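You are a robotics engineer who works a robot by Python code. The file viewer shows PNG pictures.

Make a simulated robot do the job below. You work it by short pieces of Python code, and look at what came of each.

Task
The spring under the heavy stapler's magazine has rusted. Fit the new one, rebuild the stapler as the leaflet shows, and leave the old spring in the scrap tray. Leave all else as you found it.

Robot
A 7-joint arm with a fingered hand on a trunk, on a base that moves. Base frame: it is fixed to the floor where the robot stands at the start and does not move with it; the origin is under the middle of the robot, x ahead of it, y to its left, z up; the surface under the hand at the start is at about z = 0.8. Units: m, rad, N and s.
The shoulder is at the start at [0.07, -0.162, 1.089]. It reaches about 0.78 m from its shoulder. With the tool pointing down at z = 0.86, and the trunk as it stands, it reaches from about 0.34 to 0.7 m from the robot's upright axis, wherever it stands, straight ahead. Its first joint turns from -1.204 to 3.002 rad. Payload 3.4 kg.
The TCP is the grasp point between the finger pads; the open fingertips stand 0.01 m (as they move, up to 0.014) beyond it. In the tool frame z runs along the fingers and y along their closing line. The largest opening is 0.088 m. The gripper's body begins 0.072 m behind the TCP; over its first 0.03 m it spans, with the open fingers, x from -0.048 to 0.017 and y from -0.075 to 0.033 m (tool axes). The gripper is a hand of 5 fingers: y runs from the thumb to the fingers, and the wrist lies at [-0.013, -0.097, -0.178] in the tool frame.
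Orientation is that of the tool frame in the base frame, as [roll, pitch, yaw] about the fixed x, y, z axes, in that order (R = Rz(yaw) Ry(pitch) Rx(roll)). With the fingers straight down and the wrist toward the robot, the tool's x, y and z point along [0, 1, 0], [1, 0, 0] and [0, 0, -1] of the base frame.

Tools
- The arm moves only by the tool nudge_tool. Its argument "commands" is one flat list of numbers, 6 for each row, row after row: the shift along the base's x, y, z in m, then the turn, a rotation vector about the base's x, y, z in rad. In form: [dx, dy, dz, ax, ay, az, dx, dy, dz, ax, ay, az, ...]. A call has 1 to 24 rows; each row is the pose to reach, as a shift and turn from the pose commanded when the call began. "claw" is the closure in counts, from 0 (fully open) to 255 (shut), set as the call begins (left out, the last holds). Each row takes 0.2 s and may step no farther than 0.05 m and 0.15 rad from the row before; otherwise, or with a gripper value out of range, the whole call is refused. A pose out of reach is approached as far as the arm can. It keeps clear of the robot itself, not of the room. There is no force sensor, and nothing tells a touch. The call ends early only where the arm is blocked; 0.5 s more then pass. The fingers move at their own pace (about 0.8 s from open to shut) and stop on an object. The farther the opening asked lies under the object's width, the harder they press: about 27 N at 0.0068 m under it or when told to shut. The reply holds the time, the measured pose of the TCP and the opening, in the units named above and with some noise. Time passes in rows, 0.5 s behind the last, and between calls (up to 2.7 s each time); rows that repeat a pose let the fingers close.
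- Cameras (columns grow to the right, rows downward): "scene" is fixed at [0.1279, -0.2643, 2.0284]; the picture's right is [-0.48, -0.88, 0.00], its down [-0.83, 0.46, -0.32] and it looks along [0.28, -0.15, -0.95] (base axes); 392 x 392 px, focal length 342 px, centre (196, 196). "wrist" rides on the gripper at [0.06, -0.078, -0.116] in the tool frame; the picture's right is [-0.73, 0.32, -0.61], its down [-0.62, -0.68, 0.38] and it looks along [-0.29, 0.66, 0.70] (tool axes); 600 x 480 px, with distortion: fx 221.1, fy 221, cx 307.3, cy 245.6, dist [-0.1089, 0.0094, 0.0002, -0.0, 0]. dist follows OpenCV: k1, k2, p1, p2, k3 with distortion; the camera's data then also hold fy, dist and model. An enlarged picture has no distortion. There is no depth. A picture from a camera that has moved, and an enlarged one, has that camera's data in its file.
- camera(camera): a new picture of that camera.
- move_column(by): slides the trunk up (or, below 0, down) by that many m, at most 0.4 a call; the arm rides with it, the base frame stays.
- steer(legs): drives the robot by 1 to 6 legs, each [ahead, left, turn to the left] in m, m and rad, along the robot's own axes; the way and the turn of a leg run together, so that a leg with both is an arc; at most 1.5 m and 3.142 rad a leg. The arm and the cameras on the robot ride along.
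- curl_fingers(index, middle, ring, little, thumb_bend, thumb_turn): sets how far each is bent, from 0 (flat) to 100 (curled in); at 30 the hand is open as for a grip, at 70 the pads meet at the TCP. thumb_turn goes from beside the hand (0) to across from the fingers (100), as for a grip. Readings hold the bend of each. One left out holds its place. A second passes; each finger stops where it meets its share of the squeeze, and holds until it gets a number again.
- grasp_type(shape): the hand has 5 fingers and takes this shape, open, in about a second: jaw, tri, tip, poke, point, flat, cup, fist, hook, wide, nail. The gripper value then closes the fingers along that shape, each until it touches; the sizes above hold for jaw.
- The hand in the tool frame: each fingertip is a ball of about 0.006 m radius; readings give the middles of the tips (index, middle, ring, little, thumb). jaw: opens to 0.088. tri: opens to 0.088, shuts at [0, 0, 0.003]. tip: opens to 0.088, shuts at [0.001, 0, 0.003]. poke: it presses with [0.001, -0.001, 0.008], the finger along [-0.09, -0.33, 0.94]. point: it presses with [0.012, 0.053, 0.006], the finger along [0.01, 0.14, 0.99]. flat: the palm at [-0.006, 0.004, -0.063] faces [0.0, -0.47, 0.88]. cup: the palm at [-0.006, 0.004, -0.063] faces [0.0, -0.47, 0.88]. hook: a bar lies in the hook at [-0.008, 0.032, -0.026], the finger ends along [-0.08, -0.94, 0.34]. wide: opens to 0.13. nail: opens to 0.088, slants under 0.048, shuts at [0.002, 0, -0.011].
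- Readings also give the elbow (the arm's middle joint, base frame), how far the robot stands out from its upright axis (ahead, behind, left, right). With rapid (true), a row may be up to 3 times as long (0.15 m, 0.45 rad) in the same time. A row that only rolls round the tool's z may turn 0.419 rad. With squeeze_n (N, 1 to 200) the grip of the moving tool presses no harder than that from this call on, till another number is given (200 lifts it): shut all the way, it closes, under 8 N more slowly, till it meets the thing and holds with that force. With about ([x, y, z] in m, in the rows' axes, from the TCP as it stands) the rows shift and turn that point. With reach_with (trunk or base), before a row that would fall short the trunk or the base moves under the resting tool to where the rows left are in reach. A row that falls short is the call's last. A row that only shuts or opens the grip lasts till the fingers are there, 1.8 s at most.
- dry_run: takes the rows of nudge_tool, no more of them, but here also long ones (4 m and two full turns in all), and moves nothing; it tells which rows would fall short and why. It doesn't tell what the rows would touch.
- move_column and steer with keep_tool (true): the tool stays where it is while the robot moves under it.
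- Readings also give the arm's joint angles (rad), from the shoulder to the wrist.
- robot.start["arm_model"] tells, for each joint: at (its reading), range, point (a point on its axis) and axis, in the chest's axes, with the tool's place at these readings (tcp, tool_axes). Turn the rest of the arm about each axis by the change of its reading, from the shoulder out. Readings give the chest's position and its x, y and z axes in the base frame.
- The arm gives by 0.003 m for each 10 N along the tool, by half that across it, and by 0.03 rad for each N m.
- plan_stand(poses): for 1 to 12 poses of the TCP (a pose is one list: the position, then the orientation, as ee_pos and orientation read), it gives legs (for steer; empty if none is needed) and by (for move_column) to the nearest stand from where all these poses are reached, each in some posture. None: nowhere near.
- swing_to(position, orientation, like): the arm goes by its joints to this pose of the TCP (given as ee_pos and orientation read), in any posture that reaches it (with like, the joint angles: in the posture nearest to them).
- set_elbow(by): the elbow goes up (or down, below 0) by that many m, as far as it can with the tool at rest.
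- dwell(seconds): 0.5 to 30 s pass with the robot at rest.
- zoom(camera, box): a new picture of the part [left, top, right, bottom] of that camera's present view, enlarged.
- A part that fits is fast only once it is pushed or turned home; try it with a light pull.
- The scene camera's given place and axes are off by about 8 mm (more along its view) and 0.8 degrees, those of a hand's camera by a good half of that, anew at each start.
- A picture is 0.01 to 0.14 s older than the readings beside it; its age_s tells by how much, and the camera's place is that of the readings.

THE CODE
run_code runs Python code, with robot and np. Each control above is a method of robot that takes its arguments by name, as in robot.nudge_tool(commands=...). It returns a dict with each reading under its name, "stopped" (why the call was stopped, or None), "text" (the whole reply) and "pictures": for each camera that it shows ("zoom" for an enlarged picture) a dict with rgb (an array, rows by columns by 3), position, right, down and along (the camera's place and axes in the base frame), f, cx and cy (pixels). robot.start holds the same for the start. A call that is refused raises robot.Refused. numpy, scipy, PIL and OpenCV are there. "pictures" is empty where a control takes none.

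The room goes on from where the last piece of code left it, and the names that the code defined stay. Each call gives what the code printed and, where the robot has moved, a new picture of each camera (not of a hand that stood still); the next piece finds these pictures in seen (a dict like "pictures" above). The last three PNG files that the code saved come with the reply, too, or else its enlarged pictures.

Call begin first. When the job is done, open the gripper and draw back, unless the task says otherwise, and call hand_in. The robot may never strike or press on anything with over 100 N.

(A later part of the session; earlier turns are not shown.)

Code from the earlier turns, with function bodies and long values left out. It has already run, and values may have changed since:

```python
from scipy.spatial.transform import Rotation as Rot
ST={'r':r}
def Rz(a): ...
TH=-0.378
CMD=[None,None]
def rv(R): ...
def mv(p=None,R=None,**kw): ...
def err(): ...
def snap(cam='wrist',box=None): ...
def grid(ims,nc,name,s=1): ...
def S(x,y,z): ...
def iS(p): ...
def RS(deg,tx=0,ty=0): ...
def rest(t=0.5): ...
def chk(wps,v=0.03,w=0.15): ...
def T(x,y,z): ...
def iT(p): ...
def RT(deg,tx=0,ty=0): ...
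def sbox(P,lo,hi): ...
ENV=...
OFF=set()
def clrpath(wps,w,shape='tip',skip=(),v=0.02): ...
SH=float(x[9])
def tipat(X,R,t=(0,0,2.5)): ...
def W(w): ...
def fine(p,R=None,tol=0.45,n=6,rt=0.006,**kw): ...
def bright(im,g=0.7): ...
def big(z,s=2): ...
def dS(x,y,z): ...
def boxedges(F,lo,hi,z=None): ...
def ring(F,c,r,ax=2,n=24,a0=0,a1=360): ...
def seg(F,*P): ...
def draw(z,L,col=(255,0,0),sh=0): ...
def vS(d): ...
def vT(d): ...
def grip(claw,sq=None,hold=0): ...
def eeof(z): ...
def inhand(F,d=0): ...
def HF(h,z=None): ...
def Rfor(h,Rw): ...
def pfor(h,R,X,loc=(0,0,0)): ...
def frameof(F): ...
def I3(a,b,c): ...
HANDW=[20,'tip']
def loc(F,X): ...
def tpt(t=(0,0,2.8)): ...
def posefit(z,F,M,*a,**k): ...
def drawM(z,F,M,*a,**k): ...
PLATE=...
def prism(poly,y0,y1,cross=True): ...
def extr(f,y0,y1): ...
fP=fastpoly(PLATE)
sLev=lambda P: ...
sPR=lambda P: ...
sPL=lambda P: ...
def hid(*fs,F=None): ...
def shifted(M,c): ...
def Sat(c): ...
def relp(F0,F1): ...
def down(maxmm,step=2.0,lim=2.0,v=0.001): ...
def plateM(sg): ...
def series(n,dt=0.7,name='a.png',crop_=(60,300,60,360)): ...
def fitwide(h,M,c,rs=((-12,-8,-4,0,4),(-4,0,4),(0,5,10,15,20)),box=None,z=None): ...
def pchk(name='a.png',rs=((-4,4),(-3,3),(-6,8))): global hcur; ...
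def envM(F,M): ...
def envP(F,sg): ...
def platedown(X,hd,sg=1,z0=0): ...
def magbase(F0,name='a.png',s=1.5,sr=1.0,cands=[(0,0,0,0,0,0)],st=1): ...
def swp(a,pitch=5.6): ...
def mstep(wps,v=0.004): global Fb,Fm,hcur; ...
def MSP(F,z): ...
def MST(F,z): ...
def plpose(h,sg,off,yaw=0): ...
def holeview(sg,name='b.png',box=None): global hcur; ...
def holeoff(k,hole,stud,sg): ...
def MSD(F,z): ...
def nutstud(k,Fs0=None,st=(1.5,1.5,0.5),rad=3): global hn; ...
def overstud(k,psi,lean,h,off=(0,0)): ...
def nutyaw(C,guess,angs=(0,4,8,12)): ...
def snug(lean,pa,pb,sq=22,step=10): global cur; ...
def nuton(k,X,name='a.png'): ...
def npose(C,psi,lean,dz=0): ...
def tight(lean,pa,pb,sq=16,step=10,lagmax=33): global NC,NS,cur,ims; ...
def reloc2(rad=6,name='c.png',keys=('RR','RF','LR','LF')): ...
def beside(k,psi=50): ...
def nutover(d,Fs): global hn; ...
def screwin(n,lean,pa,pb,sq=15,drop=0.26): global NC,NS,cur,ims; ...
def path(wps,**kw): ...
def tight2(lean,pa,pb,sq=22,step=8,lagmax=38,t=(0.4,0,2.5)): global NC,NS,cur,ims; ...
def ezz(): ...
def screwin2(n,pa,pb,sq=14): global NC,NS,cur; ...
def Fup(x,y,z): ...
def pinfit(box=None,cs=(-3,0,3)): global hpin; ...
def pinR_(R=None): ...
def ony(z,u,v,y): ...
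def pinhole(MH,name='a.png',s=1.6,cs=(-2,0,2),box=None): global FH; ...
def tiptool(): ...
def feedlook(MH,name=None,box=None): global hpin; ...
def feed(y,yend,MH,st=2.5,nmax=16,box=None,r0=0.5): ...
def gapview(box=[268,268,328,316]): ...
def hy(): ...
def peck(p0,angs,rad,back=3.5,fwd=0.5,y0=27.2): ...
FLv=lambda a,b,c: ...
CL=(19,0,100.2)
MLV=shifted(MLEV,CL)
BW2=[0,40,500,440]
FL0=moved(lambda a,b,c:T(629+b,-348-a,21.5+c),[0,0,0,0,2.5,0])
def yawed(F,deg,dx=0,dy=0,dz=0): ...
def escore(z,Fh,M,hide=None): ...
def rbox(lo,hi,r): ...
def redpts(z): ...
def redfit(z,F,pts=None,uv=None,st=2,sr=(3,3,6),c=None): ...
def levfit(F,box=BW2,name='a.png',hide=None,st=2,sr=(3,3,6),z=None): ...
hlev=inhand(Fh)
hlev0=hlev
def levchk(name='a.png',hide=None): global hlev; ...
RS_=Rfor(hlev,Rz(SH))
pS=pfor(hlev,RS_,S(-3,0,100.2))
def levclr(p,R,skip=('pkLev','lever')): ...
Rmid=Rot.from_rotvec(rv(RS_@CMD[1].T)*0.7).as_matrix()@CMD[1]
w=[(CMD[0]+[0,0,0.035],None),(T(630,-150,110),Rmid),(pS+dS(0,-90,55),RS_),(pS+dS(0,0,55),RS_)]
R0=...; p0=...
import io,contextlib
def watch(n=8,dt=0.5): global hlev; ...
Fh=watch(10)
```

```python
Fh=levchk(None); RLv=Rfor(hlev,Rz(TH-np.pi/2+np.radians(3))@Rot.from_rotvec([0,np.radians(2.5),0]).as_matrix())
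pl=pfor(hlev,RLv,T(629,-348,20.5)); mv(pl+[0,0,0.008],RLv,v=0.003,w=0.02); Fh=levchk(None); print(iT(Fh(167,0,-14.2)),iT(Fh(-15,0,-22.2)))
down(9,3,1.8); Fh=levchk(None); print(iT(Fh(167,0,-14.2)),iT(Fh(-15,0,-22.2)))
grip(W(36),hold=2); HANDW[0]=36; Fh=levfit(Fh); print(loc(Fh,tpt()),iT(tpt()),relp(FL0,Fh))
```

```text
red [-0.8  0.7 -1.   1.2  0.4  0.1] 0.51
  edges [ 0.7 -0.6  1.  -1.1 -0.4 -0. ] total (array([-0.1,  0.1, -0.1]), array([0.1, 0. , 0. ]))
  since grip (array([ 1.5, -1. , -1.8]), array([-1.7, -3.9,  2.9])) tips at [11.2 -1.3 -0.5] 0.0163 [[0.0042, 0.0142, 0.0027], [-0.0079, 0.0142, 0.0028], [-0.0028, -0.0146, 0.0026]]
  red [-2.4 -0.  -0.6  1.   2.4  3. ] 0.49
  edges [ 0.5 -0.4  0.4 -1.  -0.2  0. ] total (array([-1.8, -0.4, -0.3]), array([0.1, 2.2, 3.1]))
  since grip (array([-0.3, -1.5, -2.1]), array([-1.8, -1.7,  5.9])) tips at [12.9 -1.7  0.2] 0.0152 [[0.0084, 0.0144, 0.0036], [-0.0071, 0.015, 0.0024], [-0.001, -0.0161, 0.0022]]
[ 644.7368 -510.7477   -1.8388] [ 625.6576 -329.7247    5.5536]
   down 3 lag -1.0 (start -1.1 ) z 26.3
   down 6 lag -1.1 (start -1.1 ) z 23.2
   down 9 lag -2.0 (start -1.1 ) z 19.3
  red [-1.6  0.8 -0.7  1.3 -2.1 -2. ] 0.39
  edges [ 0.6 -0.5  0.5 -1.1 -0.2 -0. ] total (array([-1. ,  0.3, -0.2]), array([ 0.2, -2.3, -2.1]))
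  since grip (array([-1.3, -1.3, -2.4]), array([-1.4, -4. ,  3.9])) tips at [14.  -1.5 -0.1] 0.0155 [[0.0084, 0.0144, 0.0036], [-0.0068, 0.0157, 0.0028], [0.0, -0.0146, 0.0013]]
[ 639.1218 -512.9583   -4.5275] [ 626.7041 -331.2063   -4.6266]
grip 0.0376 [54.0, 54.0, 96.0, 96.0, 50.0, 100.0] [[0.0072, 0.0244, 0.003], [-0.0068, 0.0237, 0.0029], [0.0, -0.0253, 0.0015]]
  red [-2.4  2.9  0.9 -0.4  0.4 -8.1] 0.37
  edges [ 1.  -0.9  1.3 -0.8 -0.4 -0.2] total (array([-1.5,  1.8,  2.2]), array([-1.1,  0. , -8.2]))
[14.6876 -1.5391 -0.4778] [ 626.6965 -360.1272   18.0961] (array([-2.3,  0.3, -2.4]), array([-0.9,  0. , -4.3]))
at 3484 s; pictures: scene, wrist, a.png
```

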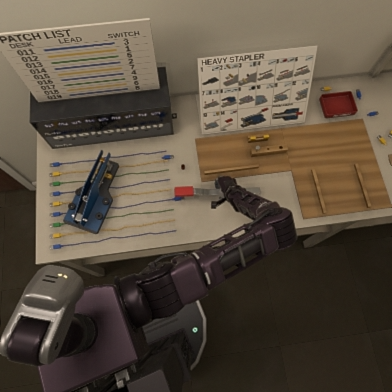

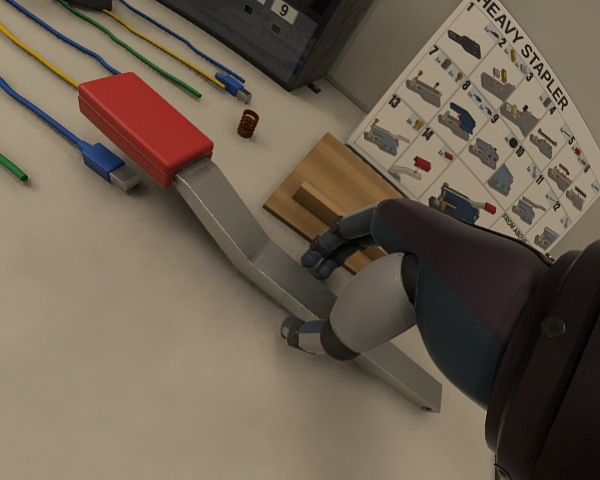

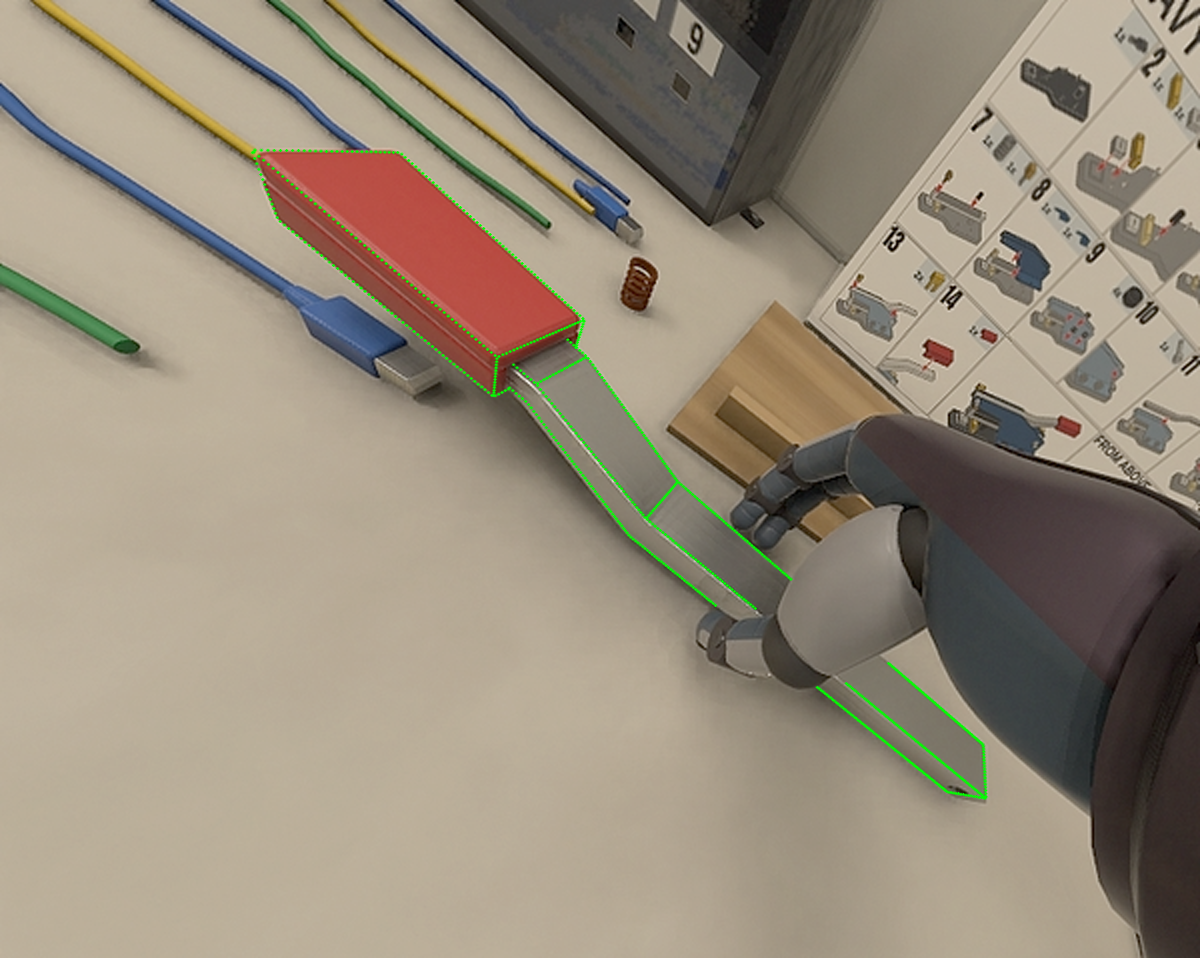

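```python
FLb=Fh; yaw=relp(FL0,Fh)[1][2]; RLb=Rz(np.radians(yaw))@RT(0,2.5,0)
X=FLb(10.5,-1.5,0); X[2]=T(0,0,15.3)[2]
fine(tipat(X,RLb),RLb,v=0.002,n=0); rest(); Fh=levfit(FLb,sr=(1,0.5,2),st=1.5,name=None); print(loc(Fh,tpt()),iT(tpt()))
grip(255,sq=16,hold=2); HANDW[0]=20
Fh=levfit(Fh,name=None); hlev=inhand(Fh); hlev0=hlev; print(loc(Fh,tpt()))
p0=CMD[0].copy(); mv(p0+[0,0,0.015],v=0.002); Fh=watch(14); print(iT(Fh(167,0,-14.2)),iT(Fh(-15,0,-22.2))); grid([ST['zb']['rgb']],1,'a.png')
```

```text
red [ 0.8 -0.3 -1.   0.8  0.1 -0. ] 0.47
  edges [ 0.4 -0.4  0.2 -0.8 -0.2 -0.1] total (array([ 1.2, -0.8, -0.7]), array([-0.1, -0.1, -0.1]))
[11.5694 -2.494  -4.2409] [ 625.0157 -357.9074   13.7317]
grip 0.0179 [62.0, 62.0, 99.0, 100.0, 62.0, 100.0] [[0.0072, 0.0159, 0.0028], [-0.0077, 0.0146, 0.0016], [0.0004, -0.0151, 0.0019]]
  red [-0.4 -0.1 -0.8  1.   0.4  0.3] 0.46
  edges [ 0.6 -0.7  0.8 -1.  -0.4 -0.2] total (array([ 0.2, -0.9, -0.1]), array([-0. ,  0. ,  0.1]))
[11.1008 -1.4971 -4.213 ]
0 (array([-0.1, -0.1, -0.9]), array([ 0.3, -1.9,  0.6])) [11.1 -1.5 -3.7] [62.0, 62.0] [0.0159, 0.0146, -0.0151]
1 (array([-0.1, -0.1, -1. ]), array([ 0.3, -1.9,  0.7])) [11.1 -1.6 -3.6] [62.0, 62.0] [0.0159, 0.0146, -0.0151]
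2 (array([-0.1, -0.1, -0.9]), array([ 0.4, -2. ,  0.7])) [11.  -1.5 -3.7] [62.0, 62.0] [0.0159, 0.0146, -0.0151]
3 (array([ 0. , -0.2, -0.9]), array([ 0.3, -2. ,  0.7])) [11.  -1.5 -3.7] [62.0, 62.0] [0.0159, 0.0146, -0.0151]
4 (array([-0. , -0.2, -0.9]), array([ 0.3, -2.1,  0.7])) [11.  -1.5 -3.7] [62.0, 62.0] [0.0159, 0.0146, -0.0151]
5 (array([-0. , -0.2, -0.9]), array([ 0. , -2. ,  0.8])) [11.  -1.5 -3.7] [62.0, 62.0] [0.0159, 0.0154, -0.0151]
6 (array([-0.1, -0.2, -0.9]), array([ 0. , -1.5,  1.2])) [11.1 -1.5 -3.6] [62.0, 62.0] [0.0159, 0.0147, -0.0151]
7 (array([-0.1, -0.2, -0.9]), array([-0. , -1.2,  1.2])) [11.1 -1.6 -3.6] [62.0, 62.0] [0.0159, 0.0147, -0.0151]
8 (array([-0. , -0.2, -0.8]), array([-0. , -1.1,  1.2])) [11.  -1.5 -3.6] [62.0, 62.0] [0.0159, 0.0147, -0.0151]
9 (array([ 0. , -0.2, -0.8]), array([ 0. , -1. ,  1.2])) [11.  -1.5 -3.6] [62.0, 62.0] [0.0159, 0.0147, -0.0151]
10 (array([-0.5,  0. , -0.8]), array([-0. , -1. , -0.8])) [11.6 -1.4 -3.6] [62.0, 62.0] [0.0159, 0.0147, -0.0148]
11 (array([-0.4,  0. , -0.8]), array([ 0. , -0.9, -0.8])) [11.4 -1.3 -3.6] [62.0, 62.0] [0.0159, 0.0147, -0.0148]
12 (array([-0.4,  0. , -0.8]), array([ 0. , -0.9, -0.8])) [11.5 -1.4 -3.6] [62.0, 62.0] [0.0159, 0.0147, -0.0148]
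13 (array([-0.2, -0.1, -0.8]), array([-0.1, -1. , -0.2])) [11.3 -1.3 -3.6] [62.0, 62.0] [0.0159, 0.0147, -0.0144]
[ 614.7116 -512.7393   13.9832] [ 629.006  -331.1611   10.37  ]
at 3497 s; pictures: scene, wrist, a.png
```

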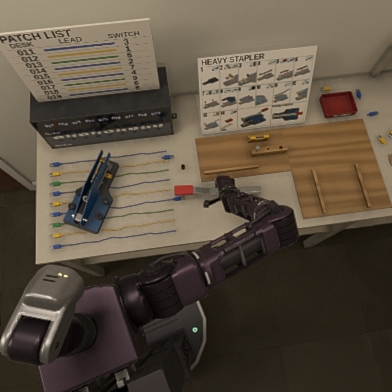

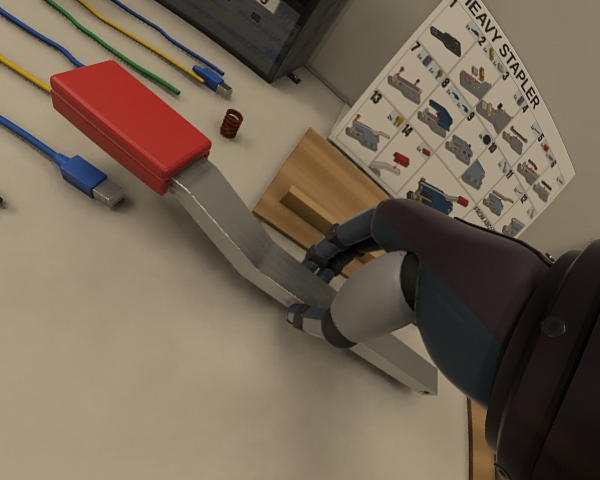

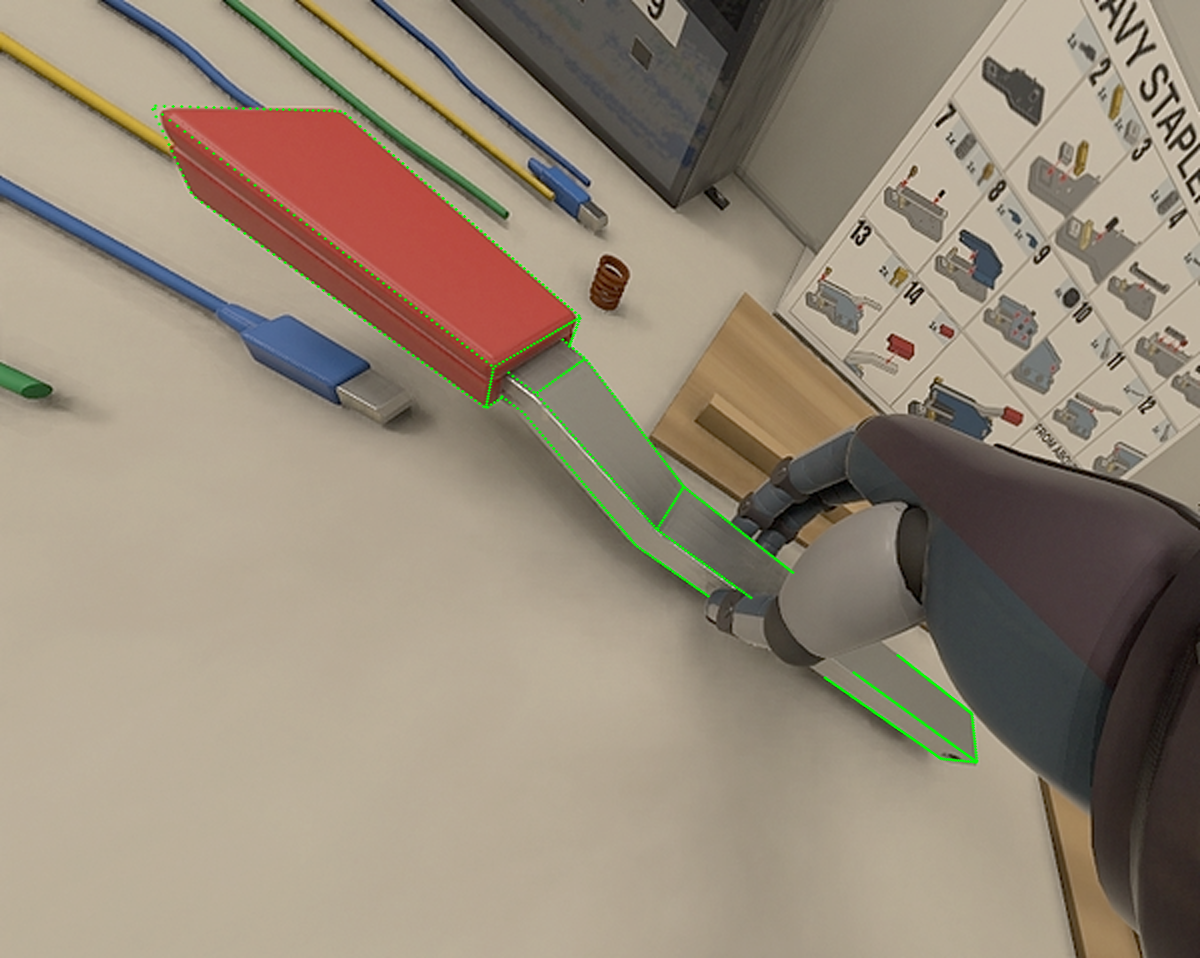

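```python
RS_=Rfor(hlev,Rz(SH)); pS=pfor(hlev,RS_,S(-3,0,100.2)); 
Rmid=Rot.from_rotvec(rv(RS_@CMD[1].T)*0.7).as_matrix()@CMD[1]
w=[(CMD[0]+[0,0,0.04],None),(T(630,-150,95),Rmid),(pS+dS(0,-90,45),RS_)]; print(chk(w+[(pS,RS_)]),clrpath(w,20,'tri'))
path(w[:1],v=0.003); Fh=levchk(None)
path(w[1:2],v=0.006,w=0.018); Fh=levchk(None)
path(w[2:],v=0.006,w=0.018); Fh=levchk(); print(iS(Fh(167,0,-14.2)),iS(Fh(-15,0,-22.2)))
```

```text
(0.454, 0.986, array([ 0.91,  0.57, -1.34,  1.66,  0.86, -0.82,  0.28])) (37.8, 'middle', 'table')
  red [-0.3  0.2 -1.   0.2 -0.8  2.8] 0.41
  edges [ 0.5 -0.6  0.5 -0.8 -0.2 -0.1] total (array([ 0.2, -0.4, -0.6]), array([-0.5, -1.1,  2.7]))
  since grip (array([ 0. , -0.5, -1.3]), array([-0.6, -2. ,  2.5])) tips at [10.9 -1.5 -3.3] 0.0165 [[0.0081, 0.0137, 0.0037], [-0.0076, 0.0143, 0.0023], [-0.0013, -0.015, 0.0022]]
  red [ 0.9 -1.2  1.7  0.   0.5  3.2] 0.61
  edges [ 0.3 -0.6 -0.6  0.3  0.1 -0.4] total (array([ 1.2, -1.8,  1.1]), array([0.3, 0.6, 2.8]))
  since grip (array([ 1.3, -2.2, -0.2]), array([-0.4, -1.4,  5.3])) tips at [ 9.7 -0.2 -4.3] 0.0168 [[0.007, 0.0136, 0.0031], [-0.0069, 0.0143, 0.0033], [-0.0016, -0.0163, 0.0022]]
  red [-1.   0.3  0.   2.3  0.7 -3.5] 0.73
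  edges [ 0.1 -0.  -0.1  0.1 -0.3 -0.1] total (array([-0.9,  0.2, -0. ]), array([ 2.4,  0.4, -3.6]))
  since grip (array([ 0.4, -2. , -0.2]), array([ 2.1, -1. ,  1.7])) tips at [10.6  0.1 -4.2] 0.0164 [[0.0083, 0.0144, 0.0026], [-0.0072, 0.0148, 0.0025], [0.0008, -0.0159, 0.0037]]
[165.2296 -88.9221 130.3771] [-16.7345 -93.3209 122.7804]
at 3518 s; pictures: scene, wrist, a.png
```

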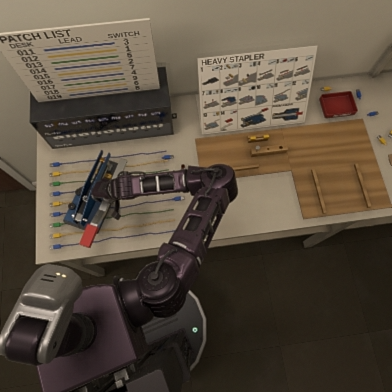

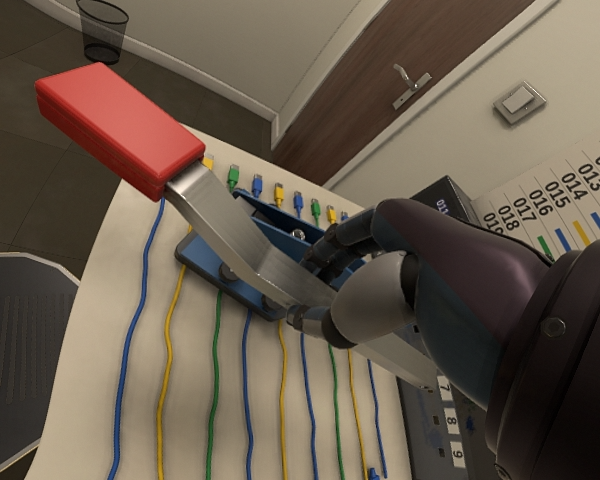

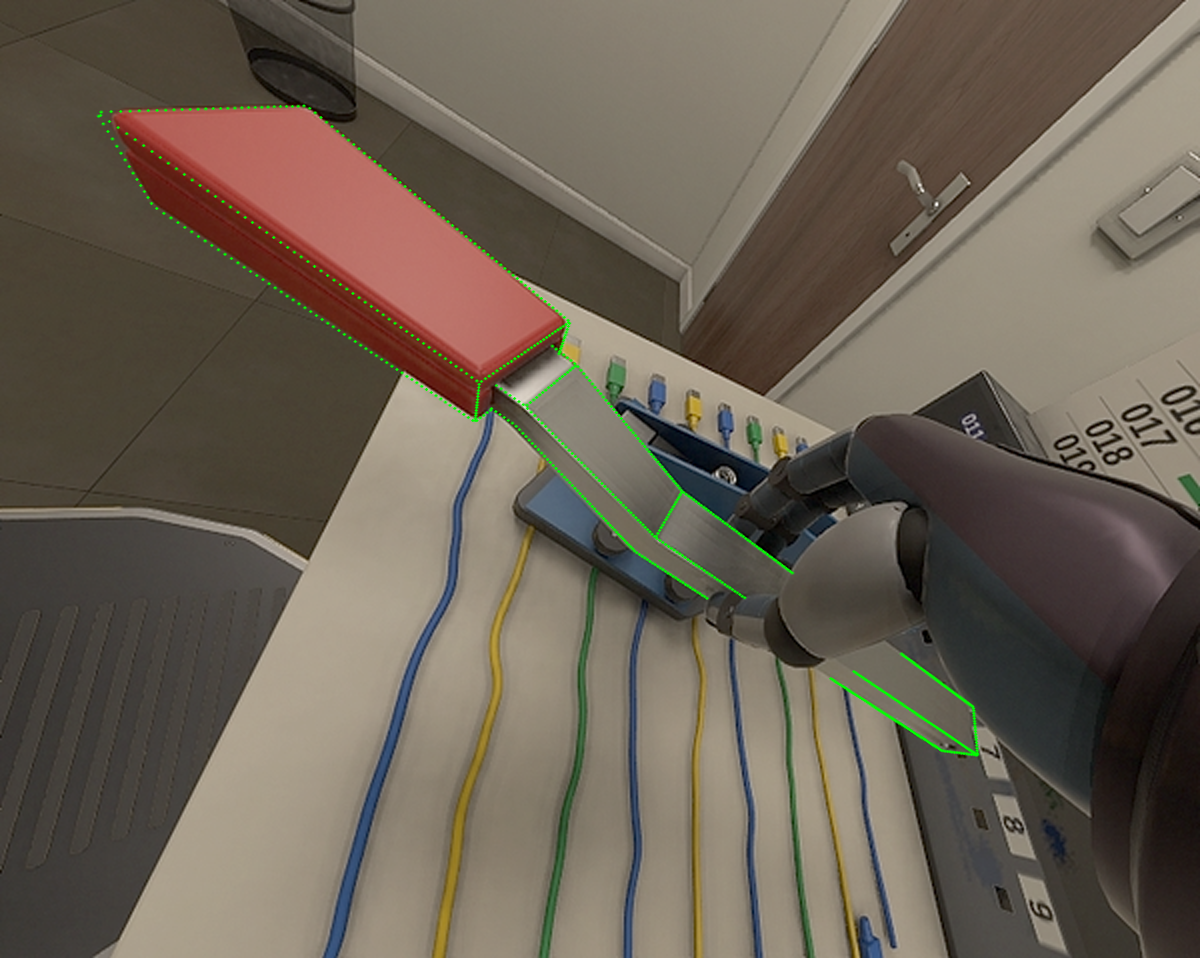

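```python
def Rlev(pitch=0,yaw=0,roll=0): return Rz(SH+np.radians(yaw))@Rot.from_rotvec([0,np.radians(pitch),0]).as_matrix()@Rot.from_rotvec([np.radians(roll),0,0]).as_matrix()
def levto(nose,pitch,yaw=0,**kw):
    "nose: S place of the lever's lower nose edge (186.5,0,86)"
    R=Rfor(hlev,Rlev(pitch,yaw)); p=pfor(hlev,R,S(*nose),(167.5,0,-14.2)); e=err(); return mv(p-e[0]*0,R,**kw)
def hidlev(F):
    return hid(lambda P:sLev(P+np.array(CL)),F=F)
def levrep(Fh): print('  nose',iS(Fh(167.5,0,-14.2)).round(1),'peg',iS(Fh(-15,0,-22.2)).round(1),'grip',iS(Fh(11,0,0)).round(1),'ang',relp(S,Fh)[1])
def noseview(Fh,name='b.png'):
    zn=big(snap('wrist',[330,300,480,420]),2); ST['z']=zn; h=hidlev(Fh)
    for y in (-16,-13,13): draw(zn,seg(S,(40,y,107),(185,y,107)),(255,255,0))
    drawM(zn,Fh,MLV,hide=hid(sPR,sPL)); grid([zn['rgb']],1,name)
levto((164,0,122),3,v=0.004,w=0.015); Fh=levchk(); levrep(Fh); noseview(Fh)
```

```text
red [ 0.   0.8  0.9  0.5 -0.7 -3.2] 0.69
  edges [-0.1 -0.3 -0.9  0.4 -0.1 -0.2] total (array([-0.1,  0.5,  0.1]), array([ 0.9, -0.8, -3.5]))
  since grip (array([ 0.3, -1.6, -0.2]), array([ 3. , -1.7, -1.8])) tips at [10.7  0.2 -4.4] 0.0176 [[0.0048, 0.0143, 0.0024], [-0.0084, 0.0151, 0.0034], [0.0007, -0.0164, 0.0031]]
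  nose [165.2 -10.7 123.1] peg [-17.1   0.4 122.1] grip [  9.6  -1.5 143.3] ang [ 0.8  2.2 -3.5]
at 3523 s; pictures: scene, wrist, a.png, b.png
```

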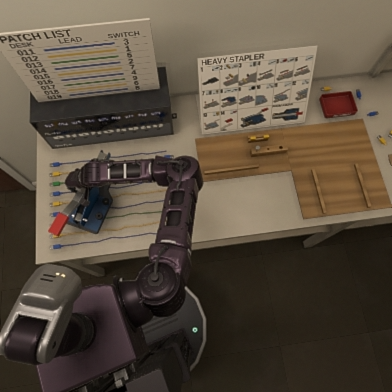

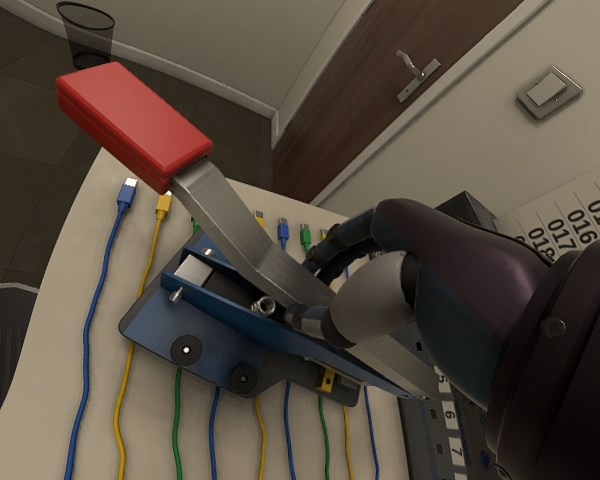

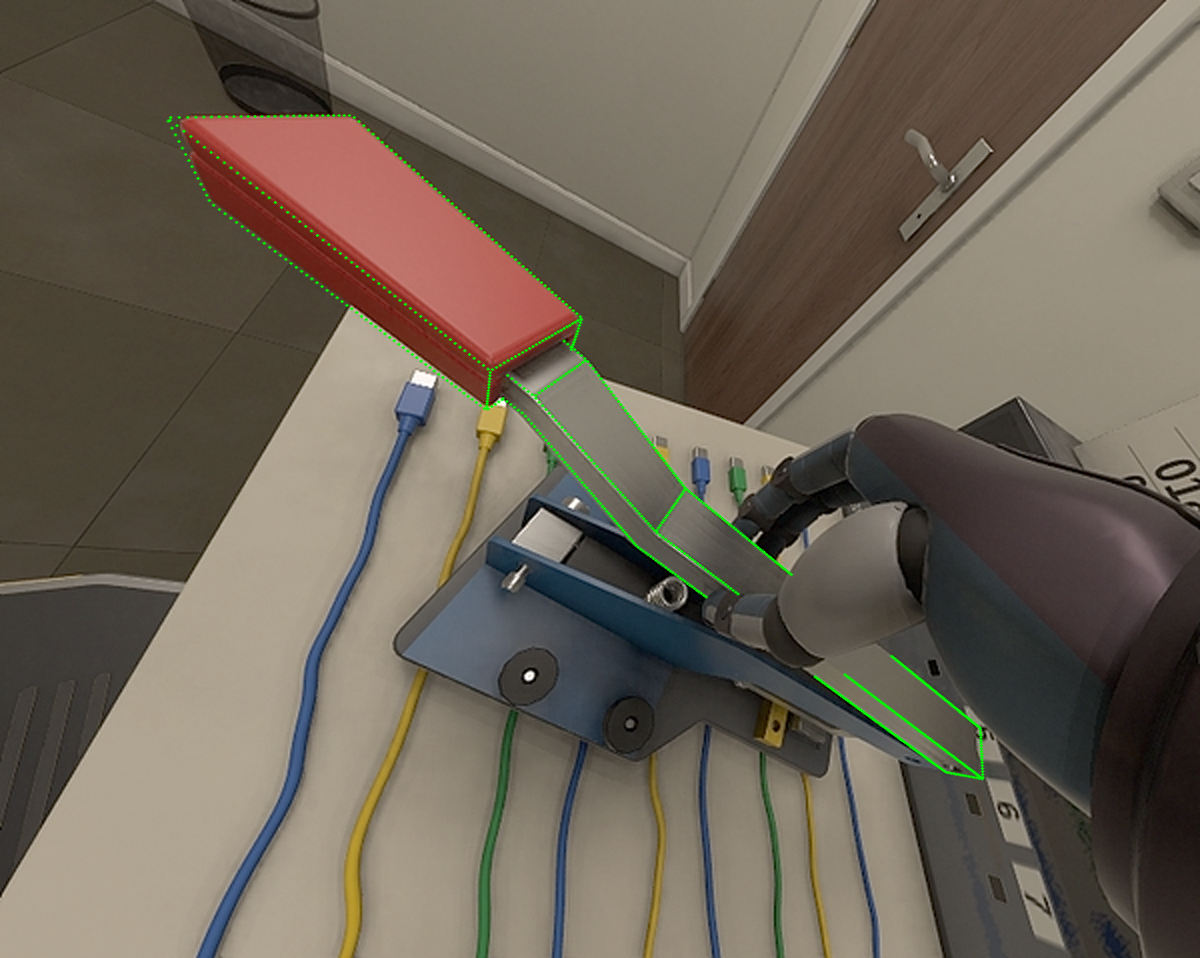

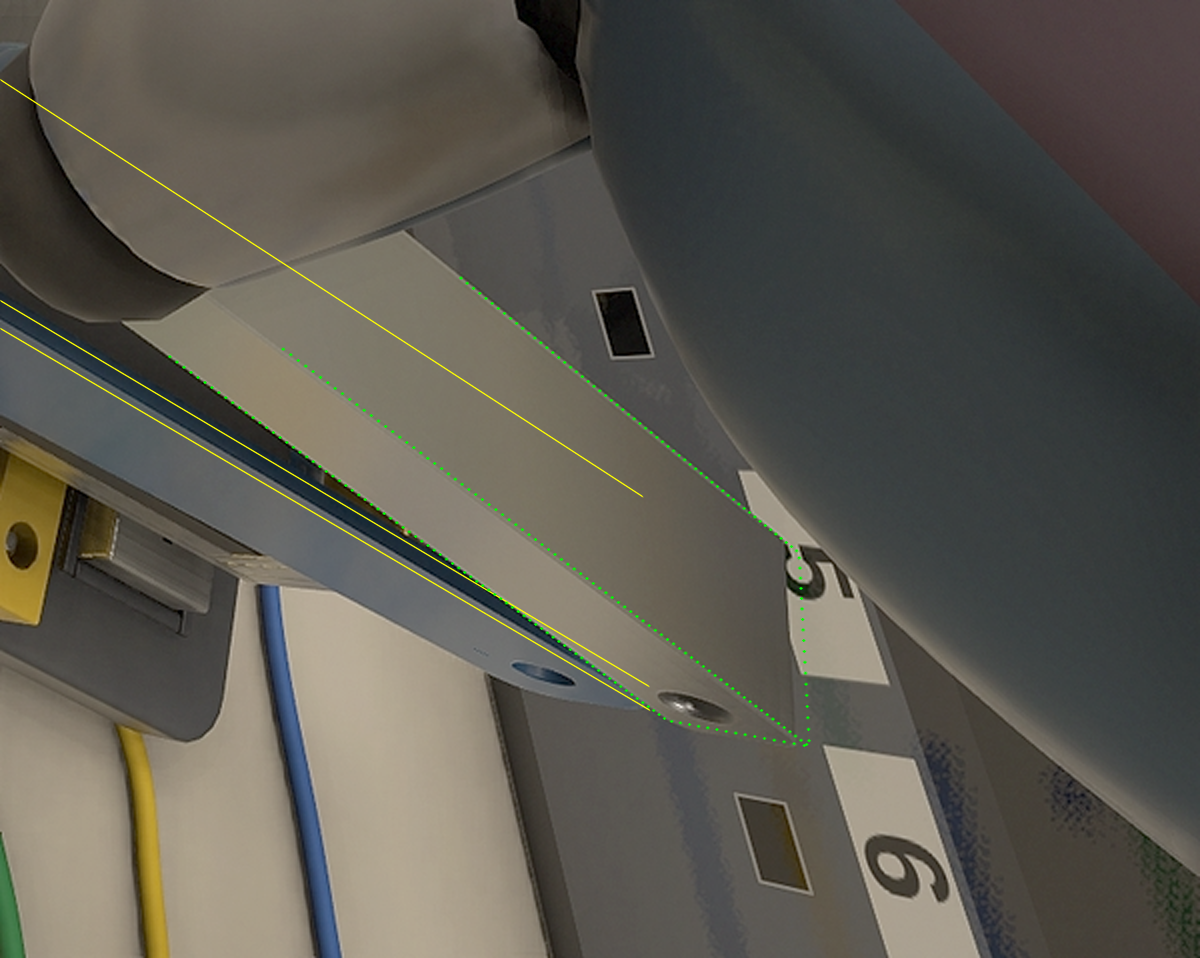

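```python
sPR2=lambda P:np.minimum(extr(fP,-16,-13)(P),sbox(P,(-80,-65,16),(44,-13,20))); sPL2=lambda P:np.minimum(extr(fP,13,16)(P),sbox(P,(-80,13,16),(44,65,20)))
MPR2=dict(L=prism(PLATE,-16,-13,False)+boxedges(I3,(-80,-65,16),(44,-16,20))+ring(I3,(176.7,-16,95),4.4,1),sdf=sPR2,far=100,dd=1.2)
MPRc=shifted(MPR2,(30,0,80))
def platefit(z,Fh,F0=None,rad=4):
    ST['z']=z; F0=F0 or Sat((30,0,80)); Fs,xs=posefit(z,F0,MPRc,1.5,0.5,rad=rad,ds=1.5,hide=hidlev(Fh)); print('  plate',xs.round(1),relp(Sat((30,0,80)),Fs)); return Fs
z=snap('wrist',[90,200,470,430]); Fs=platefit(z,Fh); zb=big(z,2.4); drawM(zb,Fs,MPRc,(255,255,0),hide=hidlev(Fh)); grid([bright(zb['rgb'])],1,'a.png')
Sv=lambda a,b,c:Fs(a-30,b,c-80)
print(loc(Sv,Fh(167.5,0,-14.2)),loc(Sv,Fh(11,0,0)),relp(Sv,Fh)[1])
```

```text
plate [-0.9  0.4  1.9  0.3  0.6  0.2] (array([-0.9,  0.4,  1.9]), array([0.3, 0.6, 0.2]))
[165.6046 -11.2987 122.6686] [  9.8534  -1.5935 141.1421] [ 0.5  1.6 -3.6]
at 3523 s; pictures: a.png
```

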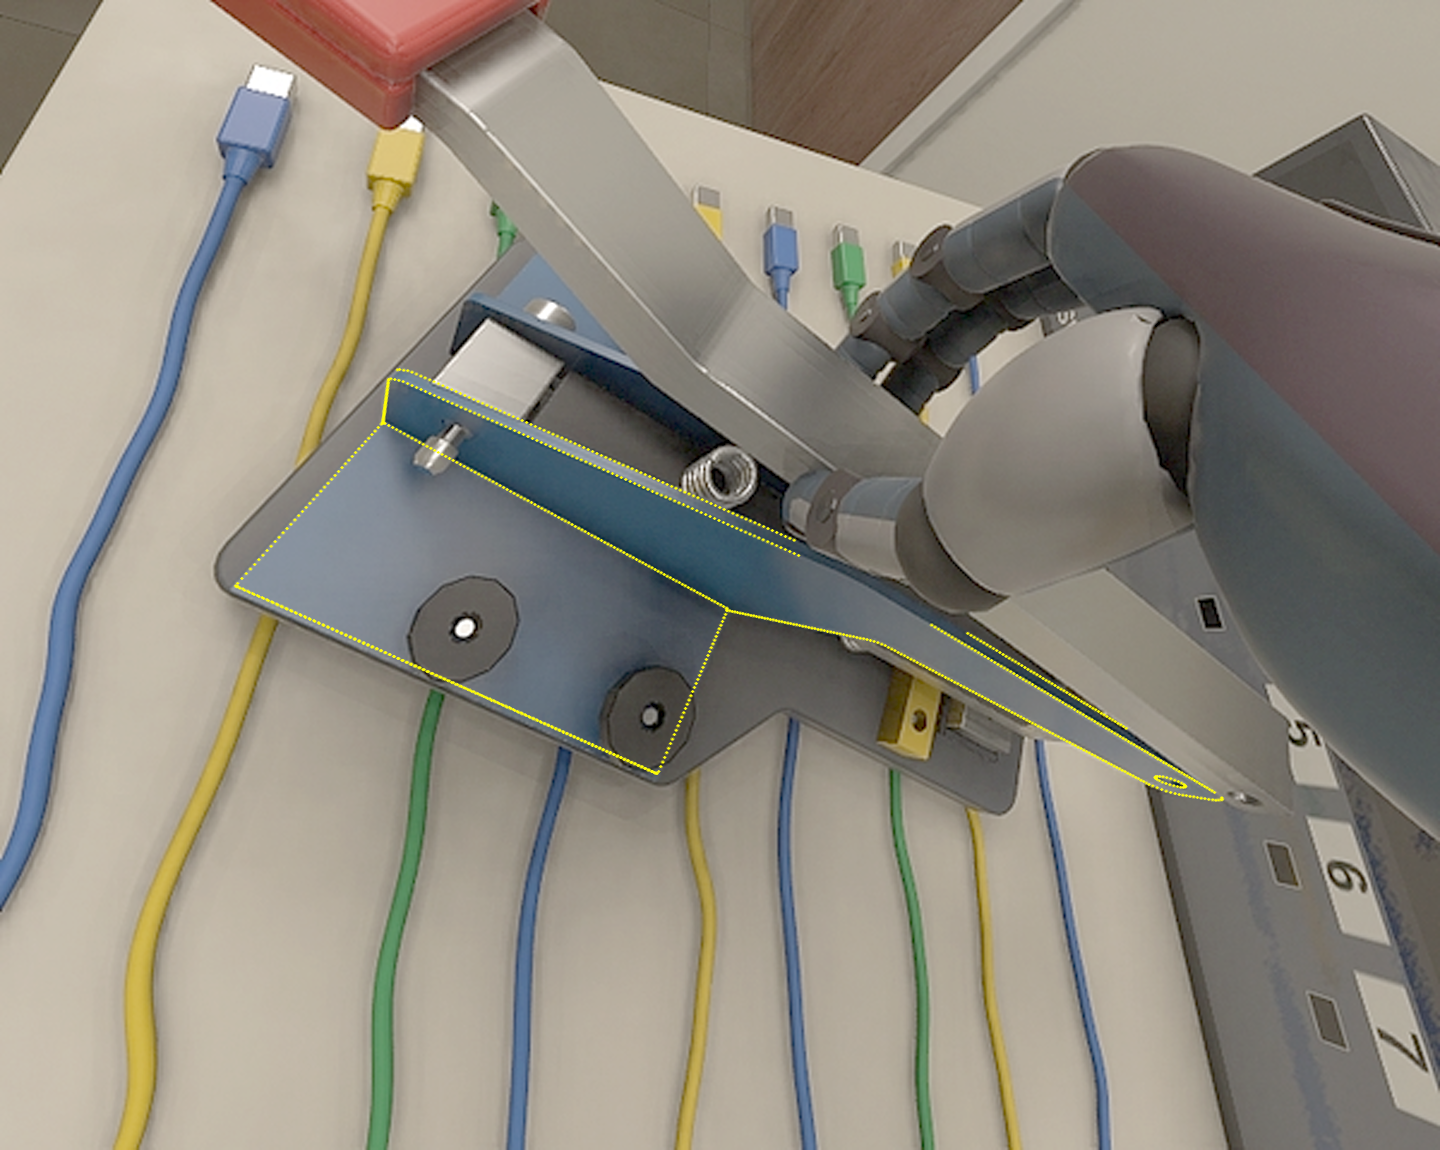

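```python
def levrel(name='a.png',quiet=True):
    global hlev,Sv
    with contextlib.redirect_stdout(io.StringIO()) if quiet else contextlib.nullcontext():
        z=snap('wrist',BW2); ST['z']=z
        Fh=levfit(HF(hlev,z),name=None,hide=hid(sPR2,sPL2),sr=(3,4,3),z=z); hlev=inhand(Fh); Fs=platefit(z,Fh,rad=3.5)
    Sv=lambda a,b,c:Fs(a-30,b,c-80)
    n=loc(Sv,Fh(167.5,0,-14.2)); g=loc(Sv,Fh(11,0,0)); a=relp(Sv,Fh)[1]
    print('nose',n.round(1),'grip',g.round(1),'ang',a,'| in hand',relp(HF(hlev0),Fh)[1],loc(Fh,tpt()).round(1),'| plate',relp(Sat((30,0,80)),Fs),'lag',vS(err()[0]))
    zb=big(z,2.2); drawM(zb,Fh,MLV,hide=hid(sPR2,sPL2,F=Sv)); drawM(zb,Fs,MPRc,(255,255,0),hide=hidlev(Fh)); ST['zb']=zb
    if name: grid([zb['rgb']],1,name)
    return Fh,n,g,a
def levmove(Fh,nose,pitch,yaw=0,roll=None,**kw):
    "move the hand so that the lever, as just seen, comes to this pose relative to the seen plate"
    Es=frameof(Sv)[1].T*1000; El=frameof(Fh)[1].T*1000; a=relp(Sv,Fh)[1]
    Q=Es@Rot.from_rotvec(np.radians([a[0] if roll is None else roll,pitch,yaw])).as_matrix()@El.T
    p,R=eeof(ST['z']); N=Fh(167.5,0,-14.2); pn=Sv(*nose)+Q@(p-N)
    return mv(CMD[0]+(pn-p),Q@CMD[1],**kw)
Fh,n,g,a=levrel(None)
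levmove(Fh,(165,0,113),3,0,0,v=0.0015,w=0.006); Fh,n,g,a=levrel(); noseview(Fh)
```

```text
nose [164.2 -12.  124.7] grip [  8.2  -1.8 141.1] ang [ 0.7  0.8 -3.8] | in hand [ 3.  -1.8 -1.8] [11.   0.5 -4.7] | plate (array([-0.2,  0.2,  2.1]), array([0.1, 1.2, 0.3])) lag [ 1.  -2.5 -1. ]
nose [164.1  16.6 107.3] grip [ 10.3  -0.1 134.6] ang [-0.3  4.8  6.2] | in hand [ 2.5 -0.4  4.4] [ 9.9  0.  -3.8] | plate (array([-0.4,  0.8,  2.1]), array([0.1, 1.2, 0.3])) lag [ 0.8 -1.7  0. ]
at 3526 s; pictures: scene, wrist, a.png, b.png
```

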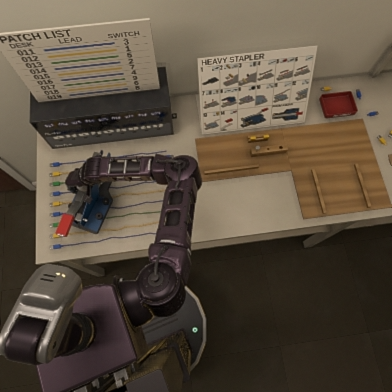

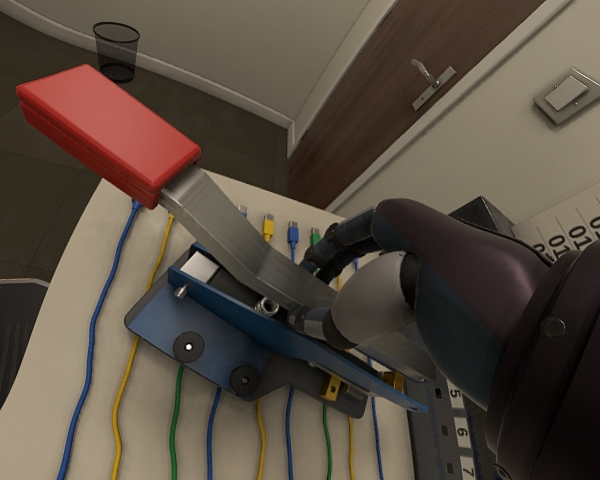

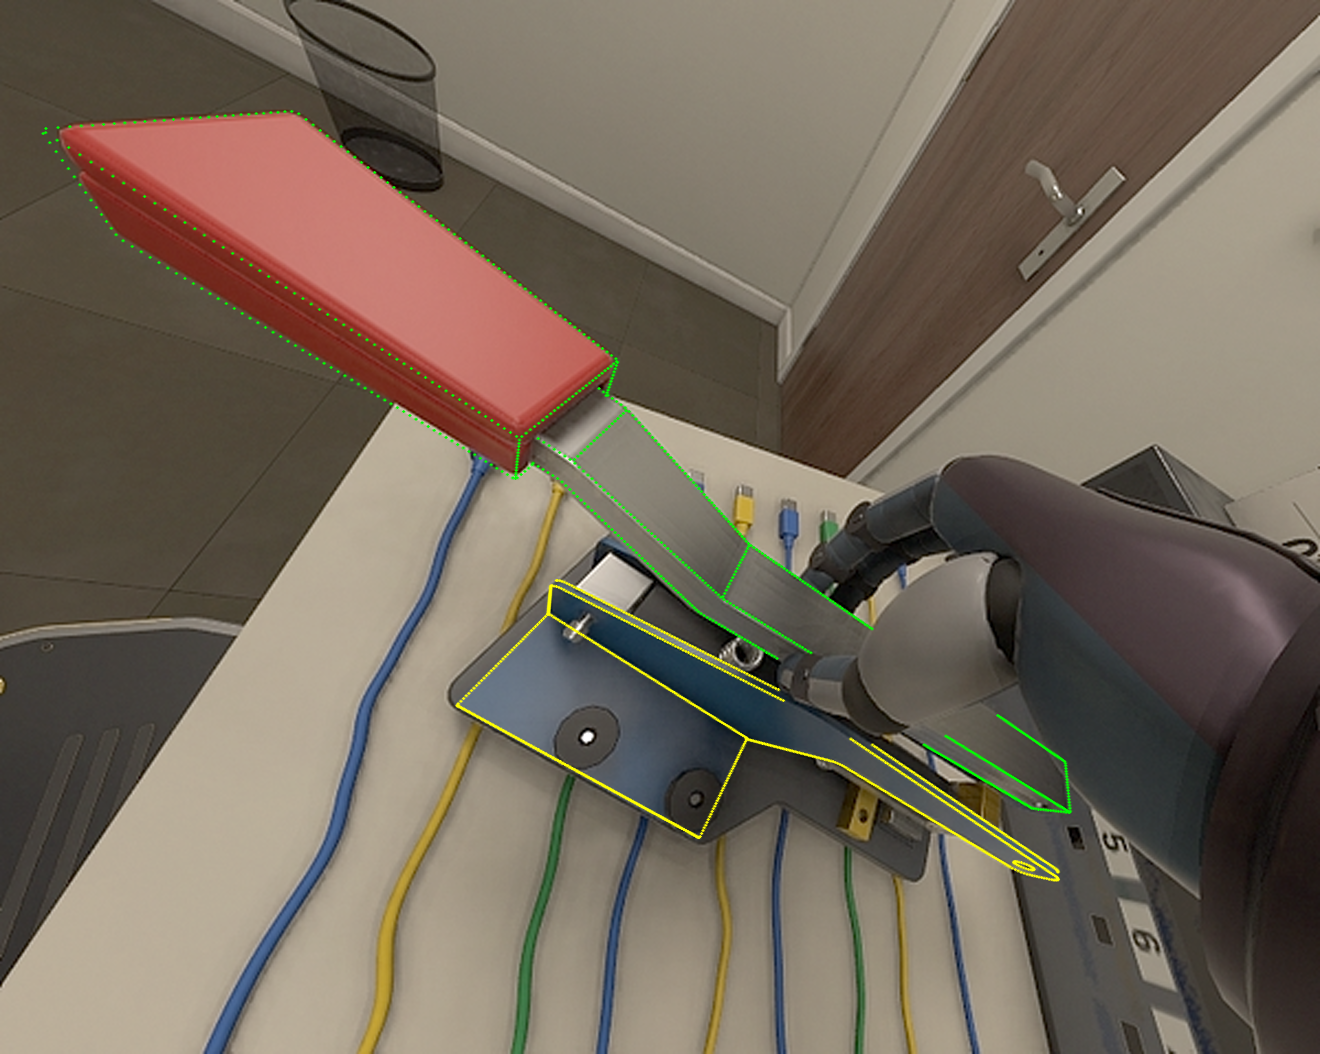

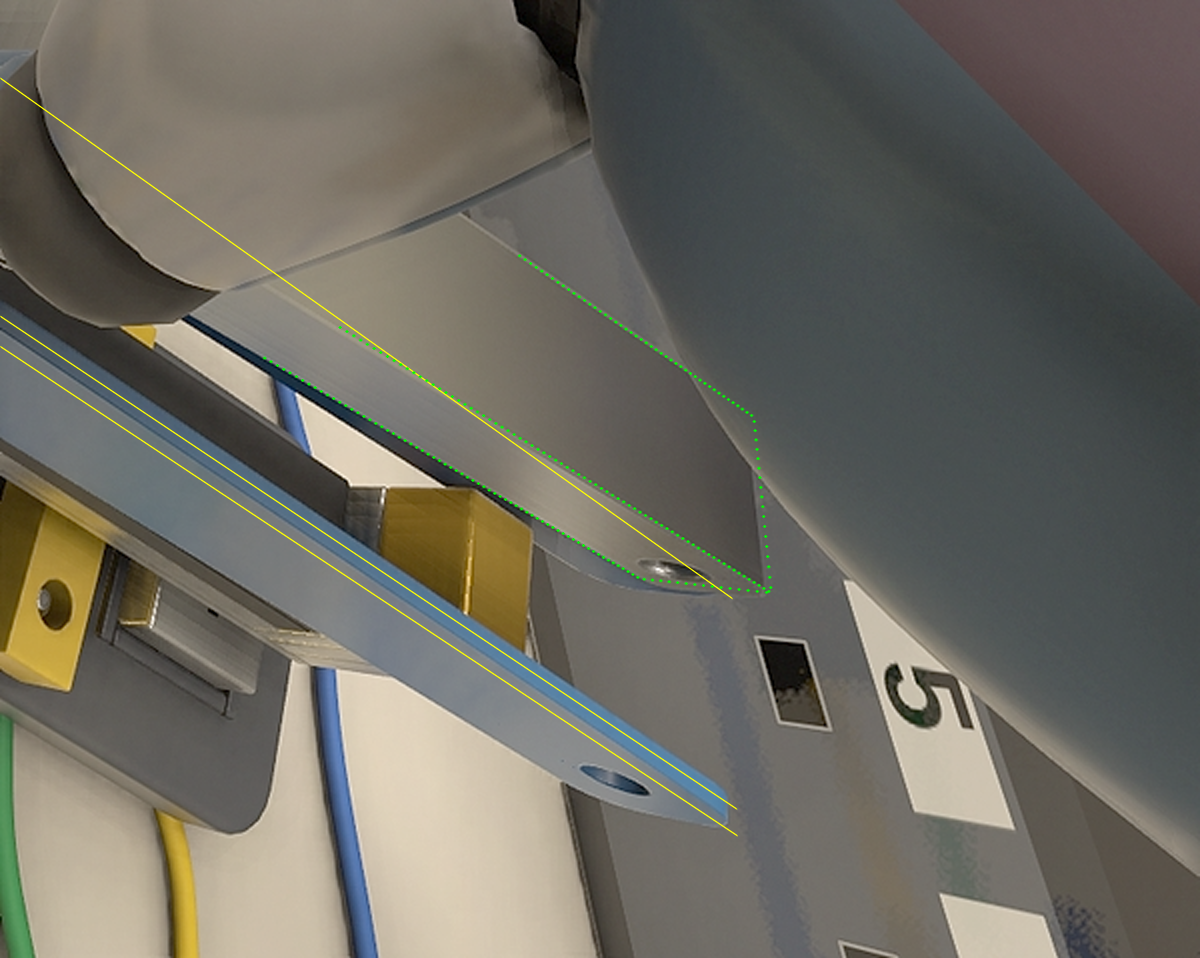

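```python
def gturn(pitch=0,yaw=0,d=(0,0,0),v=0.001,w=0.005):
    c=tipat(CMD[0],CMD[1],(0,0,-2.8)); Q=Rot.from_rotvec(Rz(SH)@np.radians([0,pitch,yaw])).as_matrix()
    return mv(c+Q@(CMD[0]-c)+dS(*d),Q@CMD[1],v=v,w=w)
gturn(1.2,0); Fh,n,g,a=levrel(None)
for i in range(8):
    gturn(0,-1.0); Fh,n,g,a=levrel(None)
    if n[1]<2.5 or n[2]<104.5: break
grid([ST['zb']['rgb']],1,'a.png'); noseview(Fh)
```

```text
nose [165.1   9.  106.7] grip [ 11.1  -0.5 136.3] ang [-0.   5.7  3.5] | in hand [ 2.9 -1.3  1.7] [10.7  0.5 -4.1] | plate (array([-1.5,  0.3,  1.6]), array([0.2, 0.7, 0.2])) lag [ 1.  -2.  -0.7]
nose [164.2   5.3 108.3] grip [  9.3  -0.4 134.5] ang [0.1 4.4 2.1] | in hand [ 2.8 -1.6  1.4] [10.9  0.8 -4.4] | plate (array([-0.7, -0. ,  1.7]), array([0.2, 1.3, 0.4])) lag [ 0.8 -1.3 -1.8]
nose [164.1   3.3 107.6] grip [  9.4   0.1 134.6] ang [0.3 4.7 1.1] | in hand [ 2.9 -1.7  1.4] [11.2  0.8 -4.5] | plate (array([-1.2,  1. ,  1.2]), array([0.1, 1.1, 0.3])) lag [ 0.7 -0.8 -1.3]
nose [164.7  -0.5 108.9] grip [  9.9  -0.6 135.9] ang [0.3 4.7 0. ] | in hand [ 2.9 -2.   1.3] [11.   0.9 -4.9] | plate (array([-0.5, -0.4,  2. ]), array([0.2, 1. , 0.3])) lag [ 0.7 -1.1 -1.4]
at 3531 s; pictures: scene, wrist, a.png, b.png
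```

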